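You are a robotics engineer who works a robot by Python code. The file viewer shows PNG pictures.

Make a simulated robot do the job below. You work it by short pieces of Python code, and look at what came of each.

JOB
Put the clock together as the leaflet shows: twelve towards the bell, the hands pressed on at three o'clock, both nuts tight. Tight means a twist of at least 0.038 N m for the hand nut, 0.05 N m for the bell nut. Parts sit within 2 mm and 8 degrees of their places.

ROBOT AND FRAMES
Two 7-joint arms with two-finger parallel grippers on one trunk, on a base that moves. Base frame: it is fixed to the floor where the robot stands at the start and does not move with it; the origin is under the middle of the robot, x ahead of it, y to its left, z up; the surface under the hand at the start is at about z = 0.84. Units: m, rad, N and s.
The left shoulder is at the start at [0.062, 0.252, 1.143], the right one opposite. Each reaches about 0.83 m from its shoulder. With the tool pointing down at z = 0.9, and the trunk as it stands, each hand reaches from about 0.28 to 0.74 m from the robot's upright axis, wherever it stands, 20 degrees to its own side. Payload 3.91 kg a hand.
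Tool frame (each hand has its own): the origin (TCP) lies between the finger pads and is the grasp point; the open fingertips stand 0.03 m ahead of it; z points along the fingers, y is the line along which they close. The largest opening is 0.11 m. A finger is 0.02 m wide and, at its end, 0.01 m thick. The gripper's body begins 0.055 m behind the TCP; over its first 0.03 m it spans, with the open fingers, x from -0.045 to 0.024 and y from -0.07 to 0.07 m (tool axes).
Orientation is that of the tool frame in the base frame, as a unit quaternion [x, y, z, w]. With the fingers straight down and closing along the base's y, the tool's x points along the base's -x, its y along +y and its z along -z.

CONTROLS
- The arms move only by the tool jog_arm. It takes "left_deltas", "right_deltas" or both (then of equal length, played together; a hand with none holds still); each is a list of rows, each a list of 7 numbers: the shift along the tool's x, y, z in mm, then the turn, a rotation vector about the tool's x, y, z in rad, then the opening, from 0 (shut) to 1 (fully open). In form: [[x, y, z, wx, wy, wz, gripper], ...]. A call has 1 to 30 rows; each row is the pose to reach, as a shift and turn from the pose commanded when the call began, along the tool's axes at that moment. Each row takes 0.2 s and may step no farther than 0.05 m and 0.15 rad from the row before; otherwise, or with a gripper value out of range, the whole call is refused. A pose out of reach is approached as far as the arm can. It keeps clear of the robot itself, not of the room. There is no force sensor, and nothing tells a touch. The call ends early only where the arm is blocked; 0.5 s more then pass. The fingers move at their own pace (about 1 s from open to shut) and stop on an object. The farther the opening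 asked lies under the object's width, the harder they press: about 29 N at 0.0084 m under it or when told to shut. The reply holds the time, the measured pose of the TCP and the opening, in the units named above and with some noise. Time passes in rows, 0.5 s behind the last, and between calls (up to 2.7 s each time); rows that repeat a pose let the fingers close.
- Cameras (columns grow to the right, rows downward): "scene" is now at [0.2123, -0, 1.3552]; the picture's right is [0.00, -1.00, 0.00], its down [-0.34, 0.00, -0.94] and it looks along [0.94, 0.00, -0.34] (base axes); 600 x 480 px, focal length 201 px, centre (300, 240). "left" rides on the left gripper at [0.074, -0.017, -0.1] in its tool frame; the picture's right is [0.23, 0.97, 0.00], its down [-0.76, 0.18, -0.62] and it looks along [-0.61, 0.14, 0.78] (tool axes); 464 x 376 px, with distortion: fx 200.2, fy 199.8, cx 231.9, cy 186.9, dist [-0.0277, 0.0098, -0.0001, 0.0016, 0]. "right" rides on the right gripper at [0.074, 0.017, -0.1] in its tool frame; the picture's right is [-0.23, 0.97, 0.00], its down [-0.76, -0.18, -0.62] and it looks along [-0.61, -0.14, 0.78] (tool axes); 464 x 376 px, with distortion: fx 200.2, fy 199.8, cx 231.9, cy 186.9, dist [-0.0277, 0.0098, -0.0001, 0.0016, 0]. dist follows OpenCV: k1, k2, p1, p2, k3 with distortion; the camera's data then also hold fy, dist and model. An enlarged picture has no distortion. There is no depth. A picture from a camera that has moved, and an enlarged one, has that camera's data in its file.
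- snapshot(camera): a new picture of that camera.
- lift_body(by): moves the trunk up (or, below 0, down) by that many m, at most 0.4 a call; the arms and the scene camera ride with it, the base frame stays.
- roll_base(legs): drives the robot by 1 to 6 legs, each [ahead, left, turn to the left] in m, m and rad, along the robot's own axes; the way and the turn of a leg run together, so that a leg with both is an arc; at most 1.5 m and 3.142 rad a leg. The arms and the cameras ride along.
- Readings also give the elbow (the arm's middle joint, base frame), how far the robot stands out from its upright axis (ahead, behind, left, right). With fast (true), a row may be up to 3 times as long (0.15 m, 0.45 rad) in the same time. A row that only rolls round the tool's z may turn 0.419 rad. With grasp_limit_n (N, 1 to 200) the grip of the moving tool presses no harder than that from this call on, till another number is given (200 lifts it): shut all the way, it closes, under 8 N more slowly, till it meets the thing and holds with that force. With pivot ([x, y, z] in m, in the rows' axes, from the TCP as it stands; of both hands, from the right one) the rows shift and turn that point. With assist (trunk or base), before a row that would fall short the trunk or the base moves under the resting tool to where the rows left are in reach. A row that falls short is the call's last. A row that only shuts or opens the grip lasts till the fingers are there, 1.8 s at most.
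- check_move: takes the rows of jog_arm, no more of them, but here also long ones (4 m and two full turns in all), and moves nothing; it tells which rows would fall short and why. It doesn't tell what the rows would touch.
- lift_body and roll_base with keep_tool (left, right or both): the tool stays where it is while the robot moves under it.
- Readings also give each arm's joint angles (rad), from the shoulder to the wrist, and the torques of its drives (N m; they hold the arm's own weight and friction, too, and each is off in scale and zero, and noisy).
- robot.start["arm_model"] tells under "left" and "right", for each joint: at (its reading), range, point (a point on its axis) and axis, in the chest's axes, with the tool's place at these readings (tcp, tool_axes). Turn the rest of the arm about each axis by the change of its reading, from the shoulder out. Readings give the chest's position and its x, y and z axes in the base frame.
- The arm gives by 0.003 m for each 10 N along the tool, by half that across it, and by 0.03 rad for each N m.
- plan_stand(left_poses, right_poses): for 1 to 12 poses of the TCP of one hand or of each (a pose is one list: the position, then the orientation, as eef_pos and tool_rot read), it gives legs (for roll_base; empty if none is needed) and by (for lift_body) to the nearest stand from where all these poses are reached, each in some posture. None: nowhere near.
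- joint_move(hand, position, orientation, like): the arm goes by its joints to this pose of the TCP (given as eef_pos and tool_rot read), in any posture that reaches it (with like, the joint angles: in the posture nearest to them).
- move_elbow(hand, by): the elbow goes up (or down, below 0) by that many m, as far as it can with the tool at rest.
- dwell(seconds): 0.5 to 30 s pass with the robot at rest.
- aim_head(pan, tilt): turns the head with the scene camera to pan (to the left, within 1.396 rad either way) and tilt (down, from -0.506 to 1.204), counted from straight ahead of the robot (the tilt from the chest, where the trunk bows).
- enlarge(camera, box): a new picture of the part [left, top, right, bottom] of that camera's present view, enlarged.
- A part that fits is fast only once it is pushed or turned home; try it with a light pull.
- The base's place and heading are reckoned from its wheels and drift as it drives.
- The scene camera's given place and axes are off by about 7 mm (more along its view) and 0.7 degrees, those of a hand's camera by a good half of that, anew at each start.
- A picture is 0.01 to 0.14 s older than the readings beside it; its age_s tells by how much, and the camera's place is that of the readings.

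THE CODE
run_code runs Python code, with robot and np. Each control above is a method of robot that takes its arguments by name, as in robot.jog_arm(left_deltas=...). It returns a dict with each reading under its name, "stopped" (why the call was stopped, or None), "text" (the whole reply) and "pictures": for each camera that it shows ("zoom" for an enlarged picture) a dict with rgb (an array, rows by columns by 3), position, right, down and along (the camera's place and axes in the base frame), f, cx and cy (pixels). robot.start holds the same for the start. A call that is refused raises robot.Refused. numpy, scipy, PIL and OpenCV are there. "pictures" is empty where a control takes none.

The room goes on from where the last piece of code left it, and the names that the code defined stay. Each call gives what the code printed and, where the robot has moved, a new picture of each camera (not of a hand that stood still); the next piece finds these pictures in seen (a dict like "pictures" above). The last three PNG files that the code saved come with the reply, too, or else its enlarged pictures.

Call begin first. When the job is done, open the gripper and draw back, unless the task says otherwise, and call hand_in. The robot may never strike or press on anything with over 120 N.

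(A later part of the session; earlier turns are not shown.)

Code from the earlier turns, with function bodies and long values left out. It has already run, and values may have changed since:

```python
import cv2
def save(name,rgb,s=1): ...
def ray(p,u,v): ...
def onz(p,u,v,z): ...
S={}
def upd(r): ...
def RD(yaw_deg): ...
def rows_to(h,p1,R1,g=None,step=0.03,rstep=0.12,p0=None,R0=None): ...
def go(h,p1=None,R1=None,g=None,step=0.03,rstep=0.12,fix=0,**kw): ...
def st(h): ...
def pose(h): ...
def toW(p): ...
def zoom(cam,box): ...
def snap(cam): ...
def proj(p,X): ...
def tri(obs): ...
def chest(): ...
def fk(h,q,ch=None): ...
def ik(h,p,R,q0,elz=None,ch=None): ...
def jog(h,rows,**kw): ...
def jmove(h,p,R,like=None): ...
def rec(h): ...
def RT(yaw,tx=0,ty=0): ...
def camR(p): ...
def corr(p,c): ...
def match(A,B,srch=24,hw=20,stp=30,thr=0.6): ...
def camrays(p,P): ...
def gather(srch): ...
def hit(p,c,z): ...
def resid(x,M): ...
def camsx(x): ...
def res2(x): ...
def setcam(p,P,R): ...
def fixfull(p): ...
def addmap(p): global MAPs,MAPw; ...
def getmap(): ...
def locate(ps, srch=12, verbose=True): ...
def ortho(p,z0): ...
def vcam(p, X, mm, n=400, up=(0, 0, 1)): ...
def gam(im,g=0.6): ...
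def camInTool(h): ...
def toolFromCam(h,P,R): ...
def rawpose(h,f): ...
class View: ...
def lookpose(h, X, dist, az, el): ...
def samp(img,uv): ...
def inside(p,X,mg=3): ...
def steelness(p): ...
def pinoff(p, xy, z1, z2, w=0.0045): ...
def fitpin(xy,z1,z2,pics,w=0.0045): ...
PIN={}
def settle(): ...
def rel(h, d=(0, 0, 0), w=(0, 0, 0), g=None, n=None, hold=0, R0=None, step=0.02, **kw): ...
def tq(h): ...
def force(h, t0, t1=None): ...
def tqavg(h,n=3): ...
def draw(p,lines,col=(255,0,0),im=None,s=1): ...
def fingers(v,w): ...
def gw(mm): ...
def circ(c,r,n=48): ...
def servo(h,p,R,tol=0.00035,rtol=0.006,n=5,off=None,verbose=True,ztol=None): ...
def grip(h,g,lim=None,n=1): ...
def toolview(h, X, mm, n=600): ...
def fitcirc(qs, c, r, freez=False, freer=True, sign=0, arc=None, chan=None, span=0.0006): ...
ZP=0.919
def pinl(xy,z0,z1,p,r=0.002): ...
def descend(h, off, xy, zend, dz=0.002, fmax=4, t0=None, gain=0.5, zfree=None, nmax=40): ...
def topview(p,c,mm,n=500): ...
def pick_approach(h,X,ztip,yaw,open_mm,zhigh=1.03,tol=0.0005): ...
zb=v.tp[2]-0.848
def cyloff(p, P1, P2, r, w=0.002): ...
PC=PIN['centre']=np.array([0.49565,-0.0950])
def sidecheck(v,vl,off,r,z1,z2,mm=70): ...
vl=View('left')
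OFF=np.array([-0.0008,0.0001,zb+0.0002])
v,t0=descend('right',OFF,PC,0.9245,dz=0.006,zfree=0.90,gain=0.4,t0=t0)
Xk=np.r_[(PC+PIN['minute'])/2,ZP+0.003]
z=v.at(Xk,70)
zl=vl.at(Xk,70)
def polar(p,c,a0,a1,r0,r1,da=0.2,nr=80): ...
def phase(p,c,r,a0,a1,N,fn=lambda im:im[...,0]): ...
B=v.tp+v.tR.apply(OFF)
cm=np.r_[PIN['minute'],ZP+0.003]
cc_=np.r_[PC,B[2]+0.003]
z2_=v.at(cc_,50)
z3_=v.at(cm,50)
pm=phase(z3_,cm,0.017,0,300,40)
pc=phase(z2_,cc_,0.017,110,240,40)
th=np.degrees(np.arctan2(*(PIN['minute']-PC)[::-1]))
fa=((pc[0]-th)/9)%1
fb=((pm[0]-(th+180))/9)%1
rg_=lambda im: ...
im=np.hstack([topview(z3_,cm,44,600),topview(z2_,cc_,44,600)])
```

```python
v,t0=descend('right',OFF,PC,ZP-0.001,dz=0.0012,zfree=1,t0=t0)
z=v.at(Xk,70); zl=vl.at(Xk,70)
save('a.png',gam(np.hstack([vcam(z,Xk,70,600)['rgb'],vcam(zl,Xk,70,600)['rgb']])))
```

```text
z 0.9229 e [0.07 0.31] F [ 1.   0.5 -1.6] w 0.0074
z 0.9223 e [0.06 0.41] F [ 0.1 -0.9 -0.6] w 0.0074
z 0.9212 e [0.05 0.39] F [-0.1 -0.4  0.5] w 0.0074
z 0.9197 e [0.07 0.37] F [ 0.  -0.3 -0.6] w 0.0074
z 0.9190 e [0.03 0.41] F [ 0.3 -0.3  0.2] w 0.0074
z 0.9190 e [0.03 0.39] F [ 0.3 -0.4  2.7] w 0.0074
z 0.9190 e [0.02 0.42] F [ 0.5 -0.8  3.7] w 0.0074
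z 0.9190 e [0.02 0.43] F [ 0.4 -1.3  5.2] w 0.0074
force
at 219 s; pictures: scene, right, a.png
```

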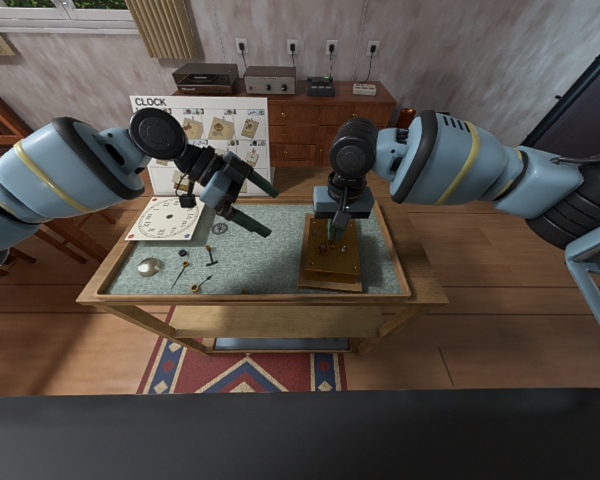

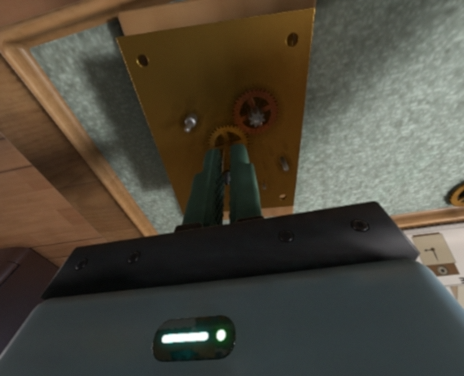

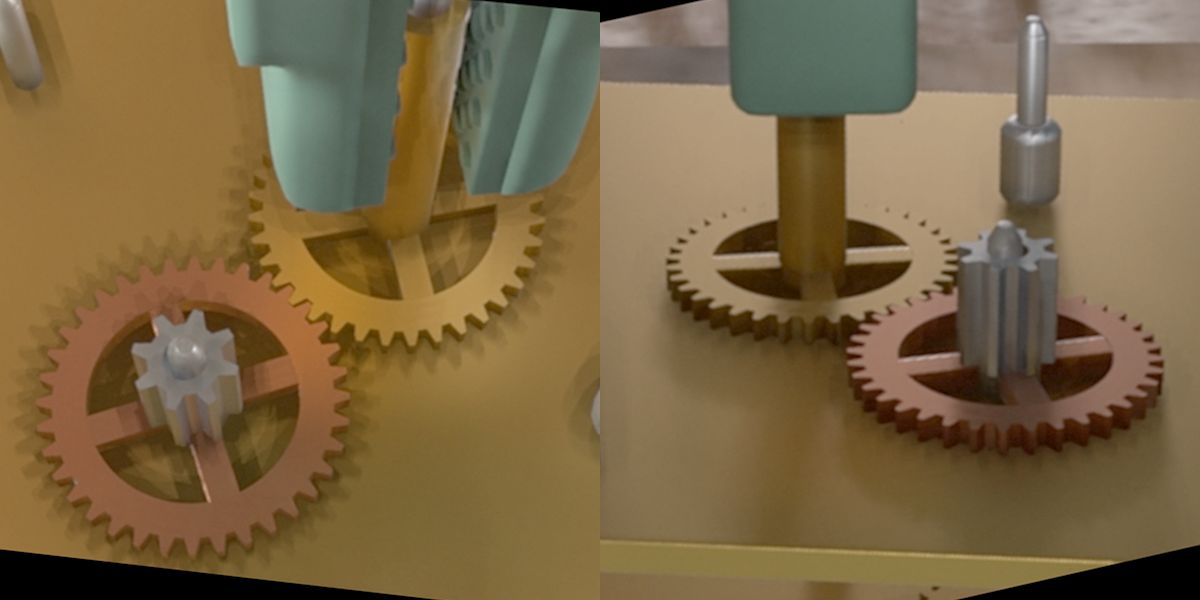

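```python
rel('right',[0,0,0.002]); grip('right',gw(20)); rel('right',[0,0,0.05],step=0.012); rel('right',[0,0,0.04])
r=go('right',[0.48,-0.3,1.07],RD(20),g=1)
Xh=np.array([0.683,0.25,0.865])
r=go('left',[0.55,0.22,1.06],RD(0),g=1)
HW=[]
for az,el in((-25,35),(35,35)):
    p,R=lookpose('left',Xh,0.26,az,el); print(p)
    r=go('left',p,R); st('left'); settle(); v=View('left'); HW.append(vcam(v.at(Xh,90),Xh,90,700))
    if az<0: va=v
save('a.png',gam(np.hstack([z['rgb'] for z in HW])))
```

```text
width 0.0202
[0.6311 0.2787 0.993 ]
left p [0.6327 0.2783 0.9943] yaw -26.77 z [ 0.1302 -0.1365 -0.982 ] w 0.1099 q [2.08, 0.7, -1.618, 1.262, 1.67, -1.405, 0.086] t 229.0
  loc n=278 res=0.33 corr [ 0.33 -1.67 -0.43 -1.01 -0.25  0.25]
[0.6322 0.2194 0.993 ]
left p [0.6316 0.2198 0.9921] yaw 33.07 z [ 0.1897  0.0456 -0.9808] w 0.1099 q [2.138, 0.564, -1.721, 1.346, 1.531, -1.417, 1.361] t 231.7
  loc n=273 res=0.44 corr [-1.69 -2.37  0.47  0.17 -3.03  1.71]
at 232 s; pictures: scene, right, left, a.png
```

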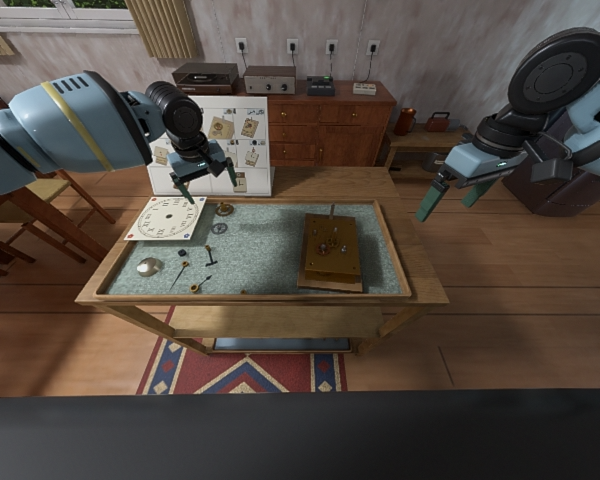

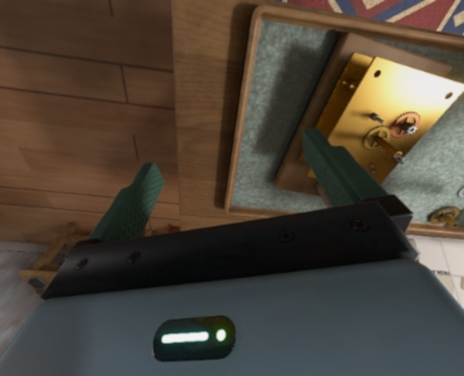

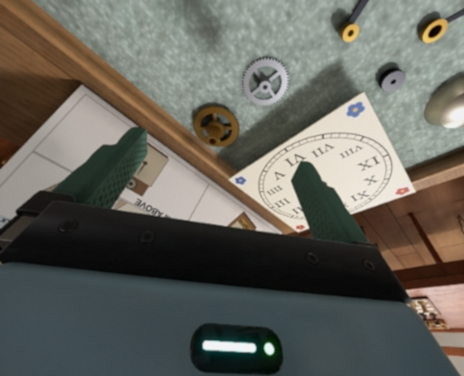

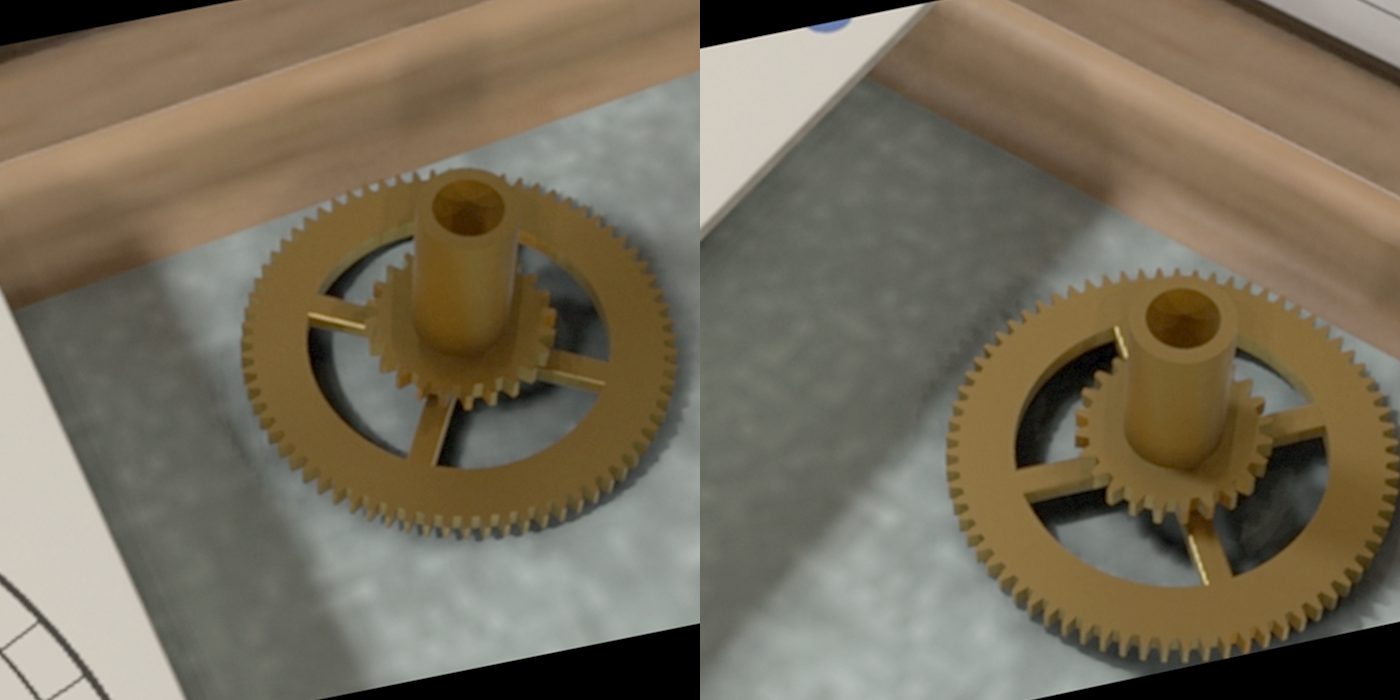

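```python
Xh2,e=tri([(HW[0],468,207),(HW[1],483,318)]); print(Xh2,e)
Xh2,rh=fitcirc(HW,Xh2,0.0044,freez=True); fitcirc(HW,Xh2,0.0065,freez=True)
print('wheel centre',tri([(HW[0],460,340),(HW[1],471,453)]),'small gear',tri([(HW[0],462,320),(HW[1],474,430)]))
cb,rb=fitcirc(HW,[*Xh2[:2],0.852],0.0203,freez=True,span=0.001)
vs=View('scene'); 
ZS=vs.at([0.8,0.3,0.93],420); print(ZS['f'])
save('a.png',ZS['rgb'],2); save('b.png',va.full['rgb'],2)
```

```text
[0.6857 0.2326 0.8822] [0.03 0.03]
circle [685.73 232.56 882.1 ] r 4.41 res 0.029
circle [685.86 232.6  881.73] r 6.48 res 0.031
wheel centre (array([0.6854, 0.2324, 0.8532]), array([0.1439, 0.1439])) small gear (array([0.6855, 0.2324, 0.8582]), array([0.0871, 0.0871]))
circle [685.23 232.56 852.66] r 19.89 res 0.043
  loc n=11 res=1.67 corr [  0.3   11.81  -5.78  -4.98  -6.93 -16.69]
774.6
at 232 s; pictures: a.png, b.png
```

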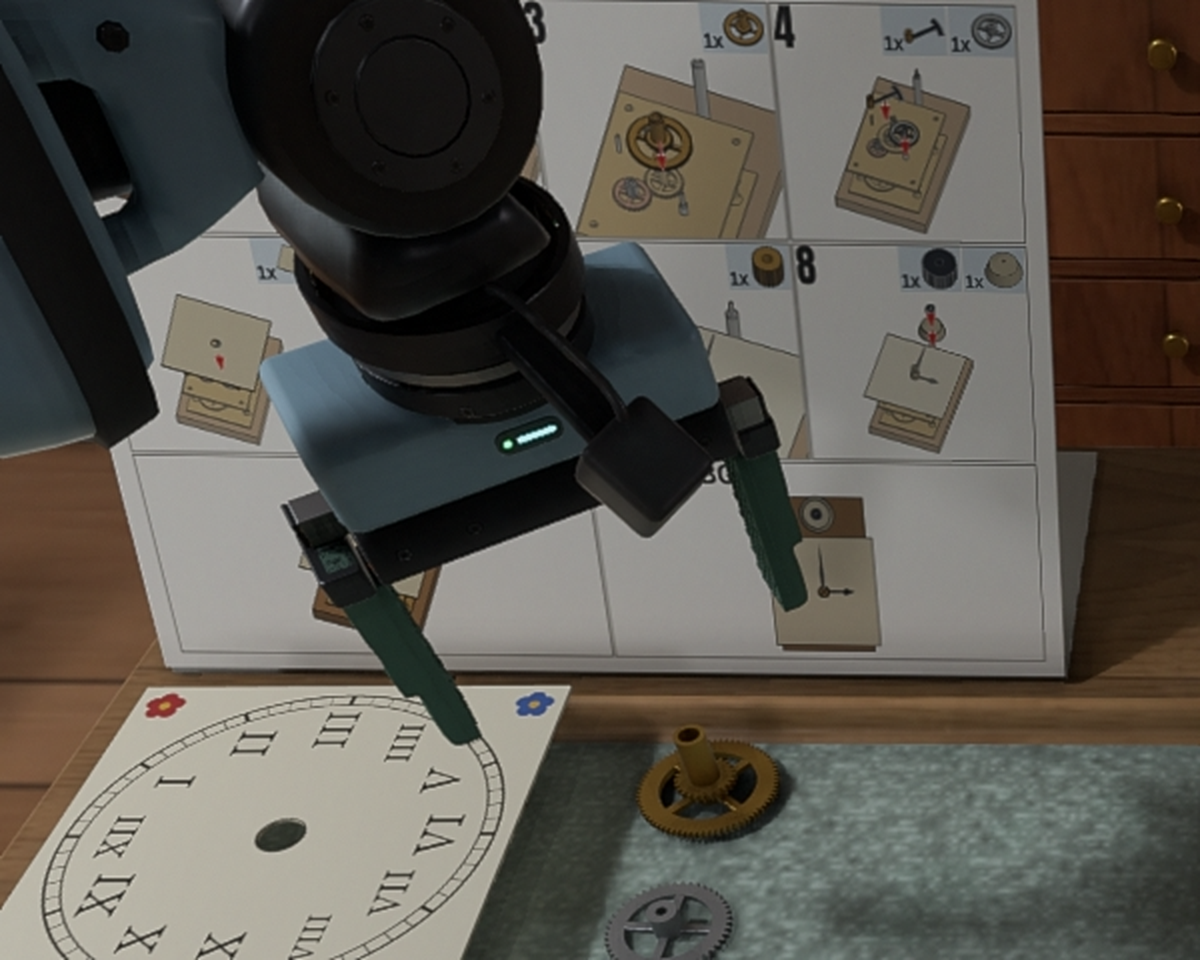

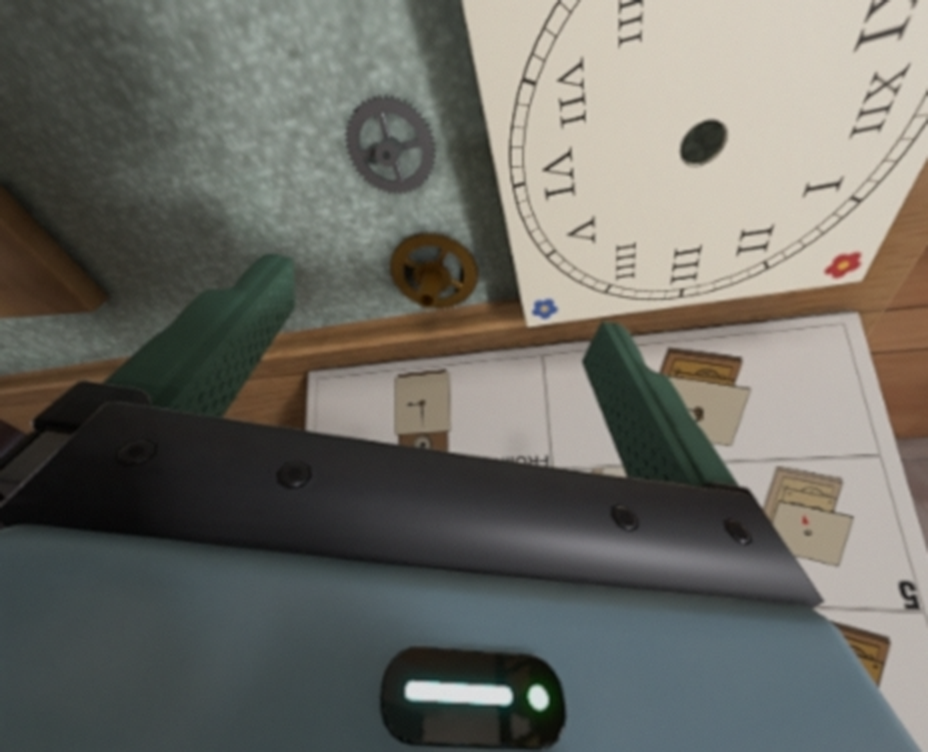

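```python
print(onz(va.full,430,156.5,0.845),onz(va.full,154,185.5,0.845))
Xh2=np.array([0.6856,0.2325,0.882])
r=go('left',[0.65,0.23,1.0],RD(0),g=gw(28))
v=pick_approach('left',Xh2,0.8615,0,28,zhigh=0.97)
q=vcam(v.at(Xh2,70),Xh2,70,500)
save('a.png',draw(q,[circ(Xh2,0.0044)],im=gam(q['rgb'])))
```

```text
[0.7756 0.5063 0.845 ] [0.766  0.0833 0.845 ]
left p [0.684  0.2352 0.9262] yaw 0.20 z [ 0.0047  0.0071 -1.    ] w 0.0277 q [1.97, 0.276, -1.67, 0.637, 1.632, -1.477, 0.367] t 235.5
servo left tcp [0.6856 0.2329 0.9206] 
 [[ 1.73 -0.67 -7.08 -7.7   3.28 -4.03]
 [ 0.01  0.31 -0.5   1.66 -4.6  -4.61]
 [ 0.25  0.76 -0.23  1.69  5.38  4.71]
 [ 0.01 -0.45 -0.63  1.31 -1.92 -2.28]]
z 0.8836 e [-0.17 -0.65] F [ 0.3 -0.6 -0.7] w 0.0277
z 0.8787 e [-0.31  0.56] F [-0.5 -0.1 -0.8] w 0.0277
z 0.8722 e [ 0.83 -0.38] F [-0.6 -0.3  0.6] w 0.0277
z 0.8662 e [-0.2   0.05] F [-0.2 -0.5  0.6] w 0.0277
z 0.8612 e [-0.1   0.41] F [-0.1 -0.2  0.3] w 0.0277
tcp [0.6856 0.233  0.8912] rot err [-2.3548  2.4958  4.0662]
at 241 s; pictures: scene, left, a.png
```

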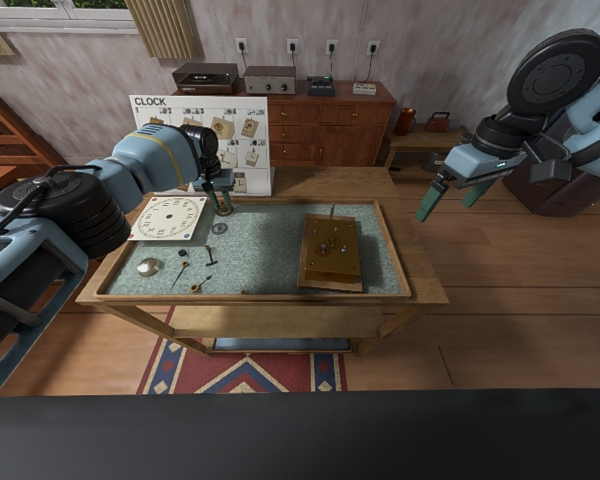

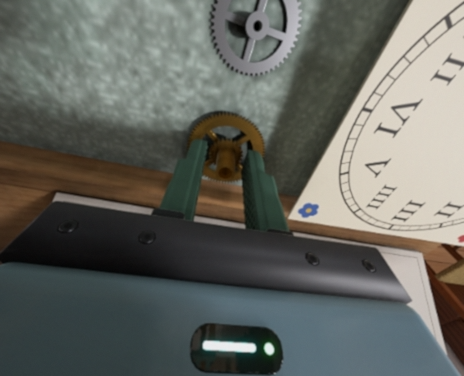

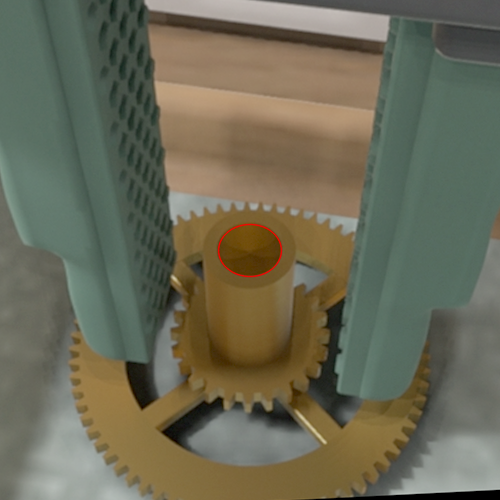

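```python
grip('left',0,15); settle(); v=View('left'); c=v.tR.inv().apply(Xh2-v.tp); zb=v.tp[2]-0.848; print(c,zb)
rel('left',[0,0,0.01],step=0.004); rel('left',[-0.02,0,0.05]); print(S['left_gripper_width'])
q=toolview('left',[0,0,0.025],70,700); c2,_=fitcirc([q],c,0.0044,span=0.001); 
im1=draw(q,[circ(c2,0.0044),circ([c2[0],c2[1],zb-0.0048],0.0285),circ([c2[0],c2[1],zb-0.0048],0.0199)],im=gam(q['rgb']))
OFF=np.array([c2[0],c2[1],zb])
r=go('left',[0.6,0.2,1.07],RD(0)); r=go('left',[*PC,1.07],RD(0)); r=go('left',[*PC,1.035],RD(0),step=0.015); st('left')
p,R=lookpose('right',[*PC,0.955],0.31,90,70); print(p); r=go('right',p,R); st('right')
v=servo('left',[*PC,0.982],RD(0),off=OFF,tol=0.0005,n=4)
vr=View('right'); B=v.tp+v.tR.apply(OFF); z=vr.at(B-[0,0,0.01],80); q=vcam(z,B-[0,0,0.01],80,700)
save('a.png',np.hstack([im1,draw(q,[circ(B+[0,0,0.0048],0.0285),circ(B,0.0065)]+pinl(PC,ZP,0.9754,q)+pinl(PC,ZP,0.9653,q,0.004),im=gam(q['rgb']))]))
```

```text
width 0.0127
  loc n=91 res=0.46 corr [-0.75 -1.22  0.8  -0.07  0.48  1.47]
[-0.     -0.0004  0.0093] 0.04326282054982922
0.0127
circle [-0.19 -0.94  9.26] r 4.50 res 0.023
left p [ 0.4931 -0.0946  1.0347] yaw 0.09 z [-0.0008  0.0039 -1.    ] w 0.0127 q [2.206, -0.084, -1.625, 1.213, 1.782, -1.576, 1.297] t 250.0
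[ 0.5019 -0.2605  1.0419]
right p [ 0.501  -0.26    1.0424] yaw 94.34 z [-0.1024  0.7024 -0.7044] w 0.1098 q [1.772, 1.045, -1.19, 1.628, 2.183, -1.422, -1.103] t 253.0
servo left tcp [ 0.4959 -0.0943  1.0254] 
 [[ 1.54 -2.27 -9.87 -0.55 -1.7  -0.54]
 [-0.33  0.27 -0.09 -0.12 -1.9  -0.99]]
  loc n=318 res=0.50 corr [ 0.16  5.07 -0.59  0.52  0.46  0.01]
at 254 s; pictures: scene, right, left, a.png
```

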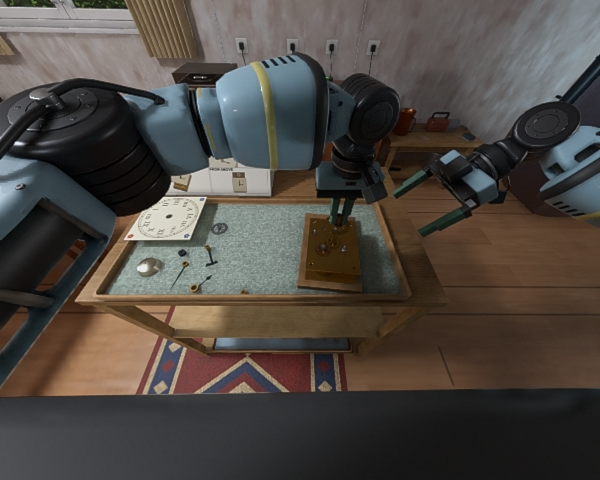

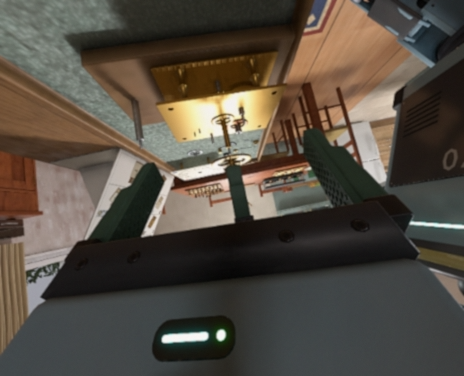

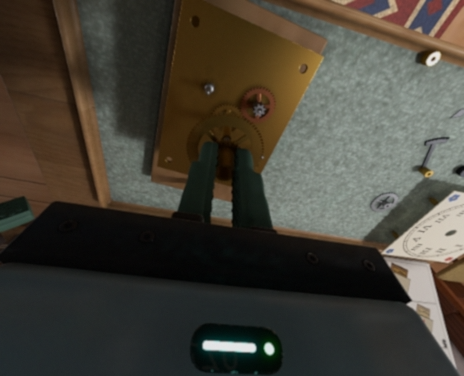

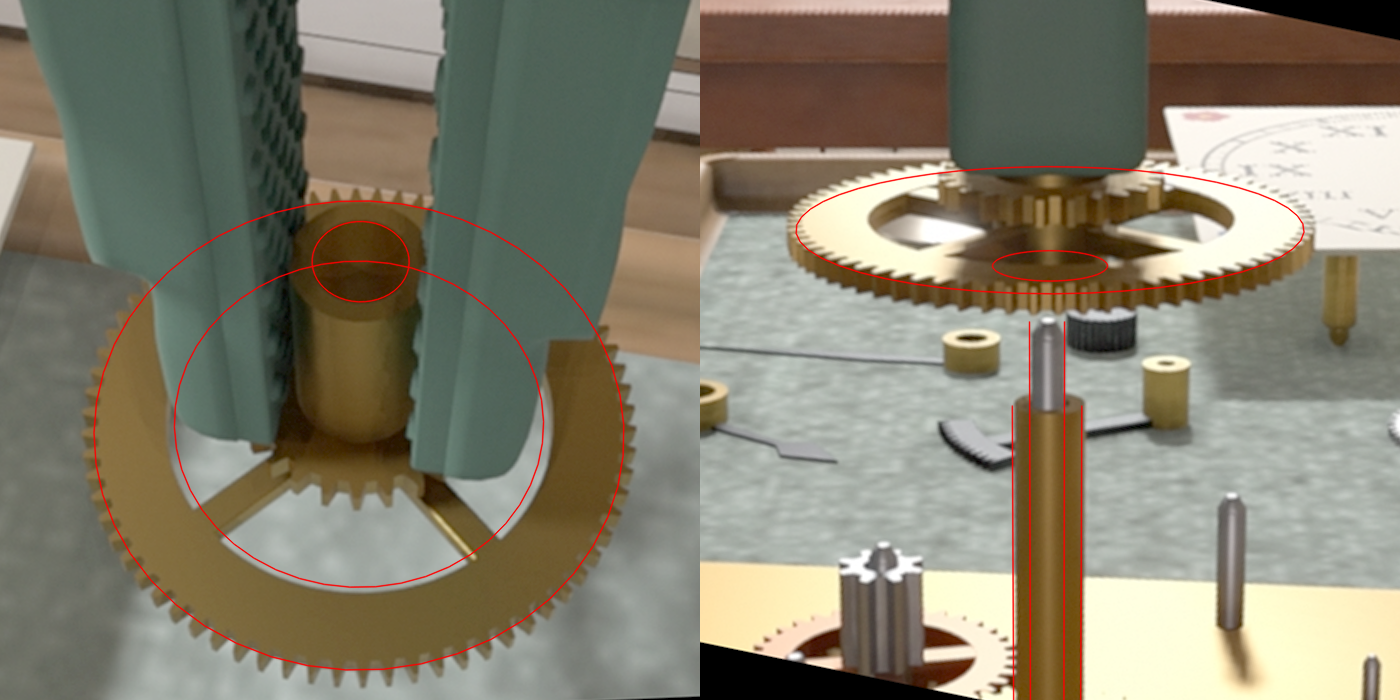

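```python
v,t0=descend('left',OFF,PC,0.9675,dz=0.003)
v=servo('left',[*PC,0.9670],RD(0),off=OFF,tol=0.00028,n=8,ztol=0.0009)
t0=tqavg('left')
v,t0=descend('left',OFF,PC,0.960,dz=0.0015,zfree=1,t0=t0,fmax=3)
vr=View('right'); B=v.tp+v.tR.apply(OFF); z=vr.at(B-[0,0,0.01],80); q=vcam(z,B-[0,0,0.01],80,600)
save('a.png',np.hstack([gam(toolview('left',[0,0,0.025],70,600)['rgb']),gam(q['rgb'])]))
```

```text
z 0.9788 e [-0.59 -0.22] F [-0.3  0.3 -0.2] w 0.0127
z 0.9760 e [ 0.41 -0.12] F [-0.   0.8 -0.6] w 0.0127
z 0.9730 e [ 0.21 -0.27] F [-0.2  0.4  0.7] w 0.0127
z 0.9703 e [ 0.17 -0.21] F [-0.1  0.4  0.7] w 0.0127
z 0.9675 e [ 0.14 -0.18] F [-0.1  0.5  0.5] w 0.0127
servo left tcp [ 0.4957 -0.0943  1.0108] 
 [[-0.14  0.17 -0.54 -0.64 -2.25 -0.55]]
z 0.9663 e [ 0.2  -0.12] F [-0.2  0.3  0.6] w 0.0127
z 0.9648 e [ 0.31 -0.11] F [-0.  -0.   0.5] w 0.0127
z 0.9632 e [ 0.39 -0.13] F [-0.3  0.1  0.3] w 0.0127
z 0.9617 e [-0.64 -0.19] F [ 0.  -0.3  0.1] w 0.0127
z 0.9602 e [-0.48 -0.17] F [0.2 0.4 0.7] w 0.0127
  loc n=278 res=0.45 corr [ 0.03  5.02 -0.62  0.62  0.16  0.12]
at 262 s; pictures: scene, left, a.png
```

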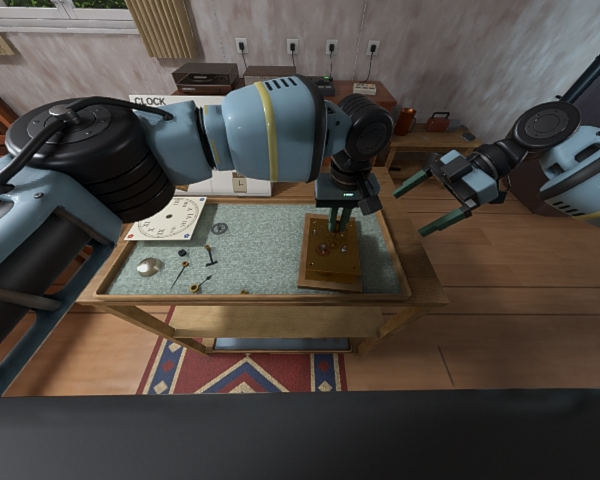

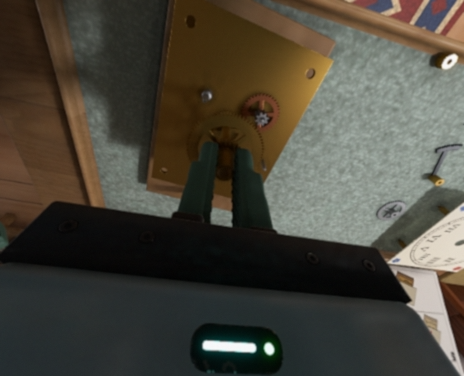

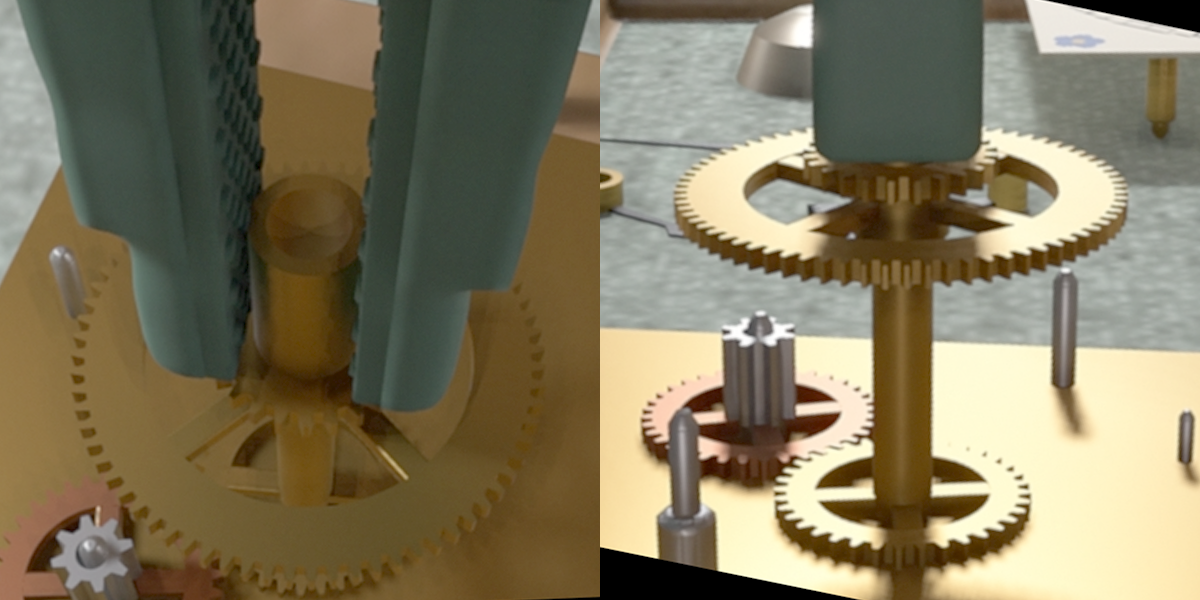

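```python
v,t0=descend('left',OFF,PC,0.9345,dz=0.005,zfree=0,gain=0.4,t0=t0,fmax=3)
B=v.tp+v.tR.apply(OFF); Xk=np.r_[PIN['minute']+(PC-PIN['minute'])*0.14,0.936]
z=v.at(Xk,40); vr=View('right'); zr=vr.at(Xk,50)
save('a.png',gam(np.hstack([topview(z,[*Xk[:2],0.9346],30,600),topview(z,[*Xk[:2],B[2]+0.0058],30,600),vcam(zr,Xk,50,600)['rgb']])))
```

```text
z 0.9547 e [-0.34  0.65] F [ 0.1 -0.  -0. ] w 0.0127
z 0.9501 e [-0.44 -0.26] F [-0.2  0.1  1.3] w 0.0127
z 0.9457 e [0.24 0.37] F [-0.2  0.6 -0.2] w 0.0127
z 0.9402 e [0.05 0.26] F [0.1 0.3 0. ] w 0.0127
z 0.9359 e [0.1  0.12] F [-0.   0.8  1.5] w 0.0127
z 0.9341 e [0.09 0.09] F [0.2 0.6 0.2] w 0.0127
  loc n=301 res=0.47 corr [ 0.04  5.06 -0.51  0.43  0.31 -0.07]
at 265 s; pictures: scene, left, a.png
```

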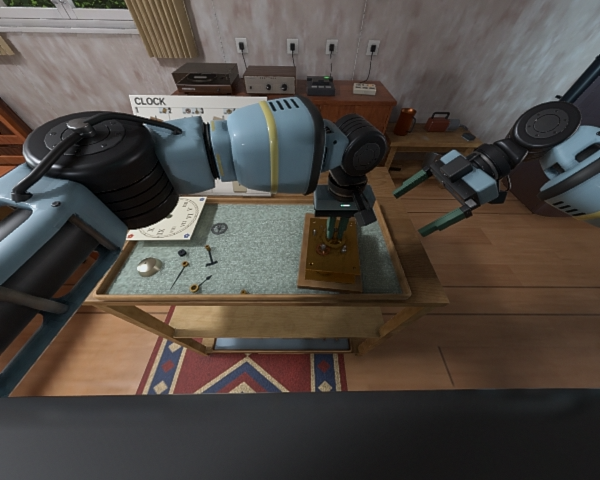

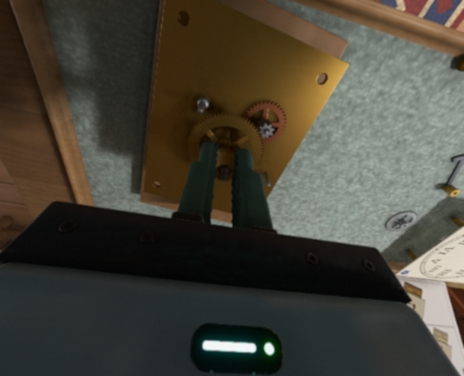

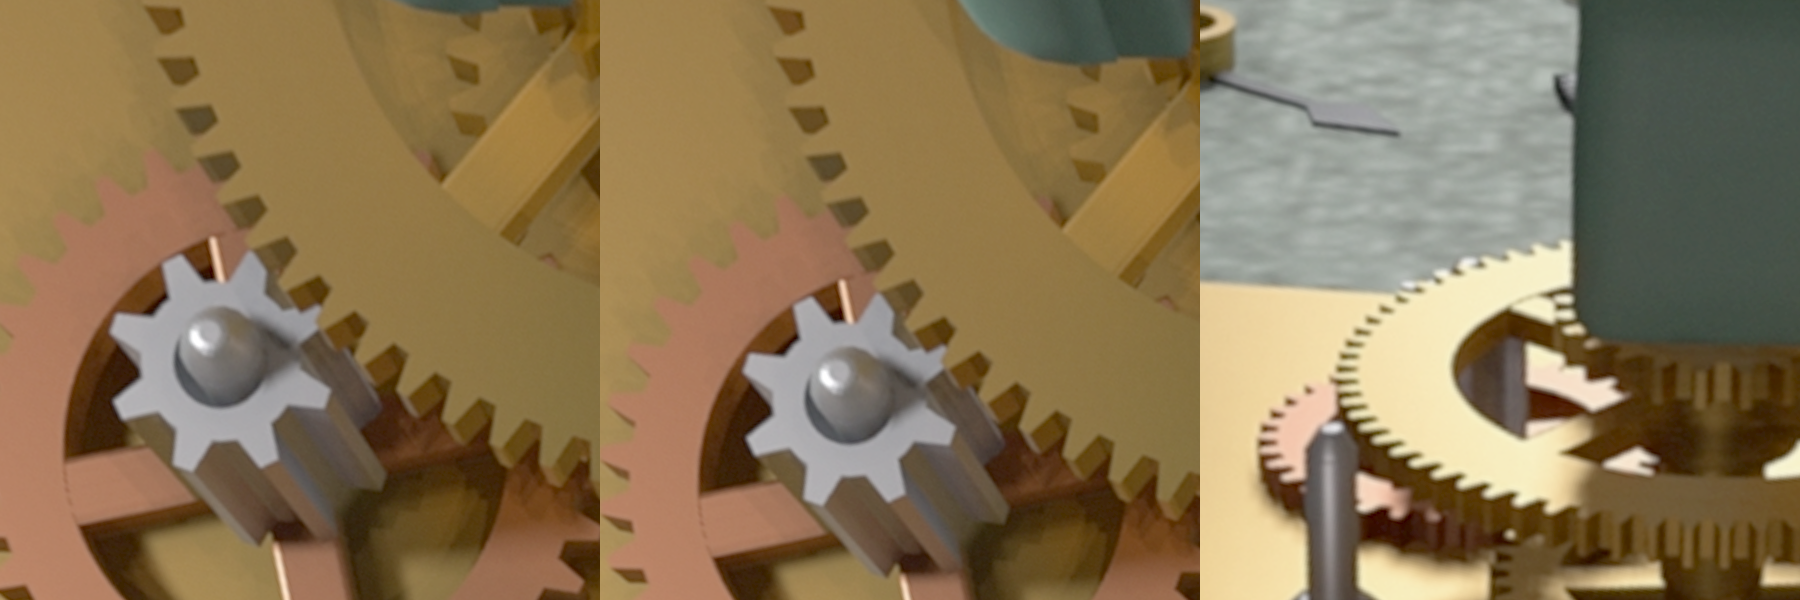

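```python
rel('left',[0,0,0],[0,0,np.radians(-2.4)],hold=1); t0=tqavg('left')
v,t0=descend('left',OFF,PC,0.918,dz=0.0015,zfree=1,t0=t0,fmax=4)
B=v.tp+v.tR.apply(OFF); print(np.degrees((v.tR*RD(0).inv()).as_rotvec()))
z=v.at(Xk,40); vr=View('right'); Xq=np.r_[PC,0.93]; zr=vr.at(Xq,90)
save('a.png',gam(np.hstack([topview(z,[*Xk[:2],B[2]+0.0058],30,600),vcam(zr,Xq,90,600)['rgb']])))
```

```text
z 0.9329 e [-0.03 -0.01] F [-0.2  0.4  0.6] w 0.0127
z 0.9313 e [ 0.11 -0.  ] F [-0.3  0.5  1.1] w 0.0127
z 0.9294 e [0.12 0.01] F [-0.1  0.4  0.4] w 0.0127
z 0.9279 e [0.11 0.02] F [-0.5  0.5  1.2] w 0.0127
z 0.9263 e [0.13 0.05] F [-0.4  0.5  0.4] w 0.0127
z 0.9248 e [0.19 0.11] F [-0.3  0.5  1.2] w 0.0127
z 0.9229 e [0.27 0.14] F [-0.1  0.2  0.6] w 0.0127
z 0.9220 e [0.25 0.1 ] F [-0.2  0.2  1.3] w 0.0127
z 0.9220 e [0.26 0.12] F [-0.5  0.9  5.7] w 0.0127
force
[-0.0047  0.1098 -2.1497]
  loc n=309 res=0.48 corr [-0.03  4.98 -0.44  0.4   0.43 -0.17]
at 272 s; pictures: scene, left, a.png
```

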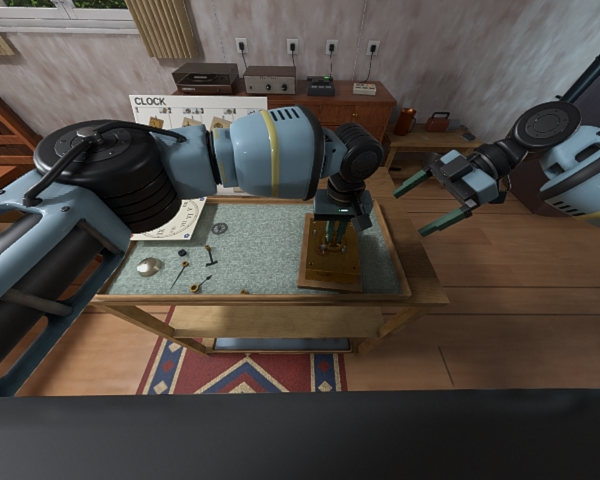

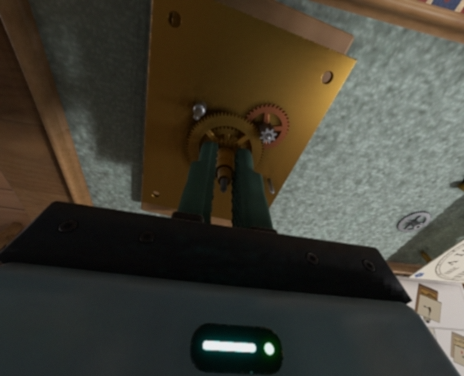

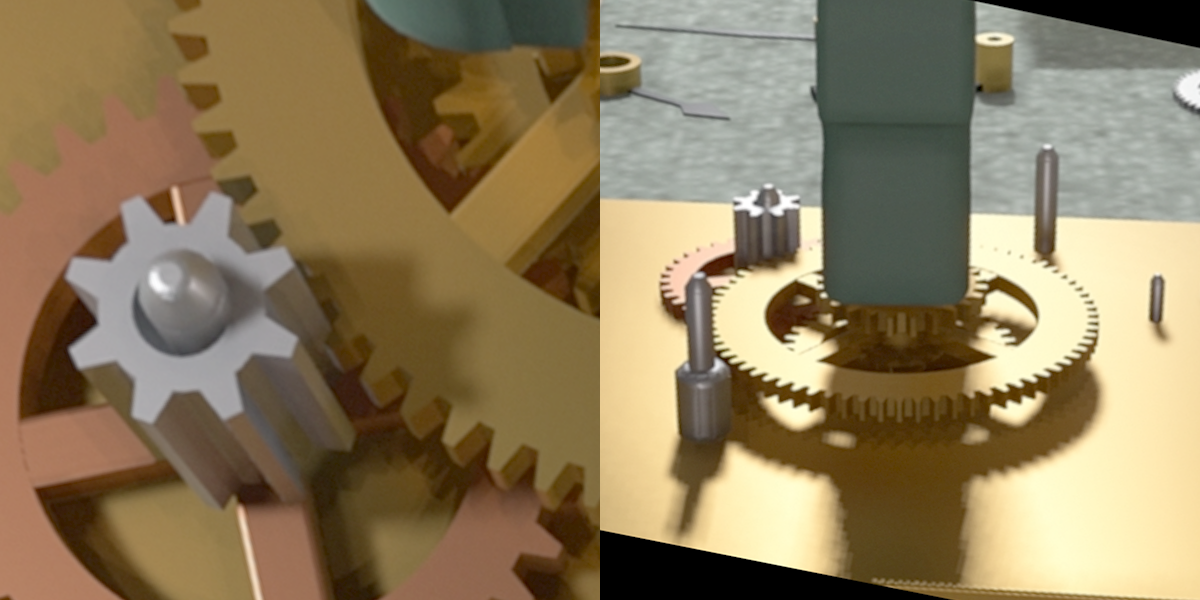

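```python
rel('left',[0,0,0.0015]); grip('left',gw(24)); rel('left',[0,0,0.05],step=0.012); rel('left',[0,0,0.05])
r=go('left',[0.5,0.2,1.06],RD(0),g=1)
PX=dict(steel=[0.607,0.232,0.855],rack=[0.51,0.238,0.855],bnut=[0.512,0.312,0.855],minh=[0.45,0.298,0.853],hourh=[0.42,0.235,0.853],bell=[0.467,0.383,0.86])
PM=dict(steel=60,rack=90,bnut=40,minh=100,hourh=80,bell=80)
PV={k:[] for k in PX}
for X,az,el in(([0.53,0.26,0.85],-35,35),([0.53,0.26,0.85],50,35),([0.45,0.3,0.85],-40,25),([0.45,0.3,0.85],70,35)):
    p,R=lookpose('left',X,0.27,az,el)
    r=go('left',p,R); st('left'); settle(); v=View('left')
    for k in (('steel','rack','bnut') if X[0]>0.5 else ('minh','hourh','bell')): PV[k].append(vcam(v.at(PX[k],PM[k]*1.1),PX[k],PM[k],500))
save('a.png',gam(np.vstack([np.hstack([PV[k][i]['rgb'] for k in('steel','rack','bnut')]) for i in(0,1)])))
save('b.png',gam(np.vstack([np.hstack([PV[k][i]['rgb'] for k in('minh','hourh','bell')]) for i in(0,1)])))
```

```text
width 0.0236
left p [0.4807 0.3004 0.9862] yaw -36.90 z [ 0.1097 -0.1625 -0.9806] w 0.1096 q [2.056, 1.122, -1.6, 1.951, 1.63, -1.386, 0.18] t 279.9
  loc n=770 res=0.33 corr [ 0.41 -2.19 -0.02 -0.36 -0.15 -0.59]
left p [0.484  0.2131 0.9858] yaw 47.86 z [ 0.1689  0.092  -0.9813] w 0.1096 q [2.117, 0.801, -1.658, 2.0, 1.445, -1.559, 2.032] t 283.3
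  loc n=652 res=0.26 corr [-1.12 -1.05  0.81 -0.76  1.27 -2.05]
left p [0.4209 0.3288 0.9955] yaw -41.89 z [-0.0435 -0.0534 -0.9976] w 0.1096 q [2.115, 1.206, -1.609, 2.063, 1.705, -1.597, 0.131] t 287.0
  loc n=464 res=0.29 corr [ 1.55 -1.9  -0.19  1.01  0.89  1.01]
left p [0.4246 0.2404 0.986 ] yaw 68.55 z [ 0.1297  0.1459 -0.9808] w 0.1096 q [2.133, 0.92, -1.67, 2.204, 1.47, -1.63, 2.47] t 291.4
  loc n=480 res=0.37 corr [-1.54 -1.07  0.9   1.74 -1.03 -1.18]
at 292 s; pictures: scene, left, a.png, b.png
```

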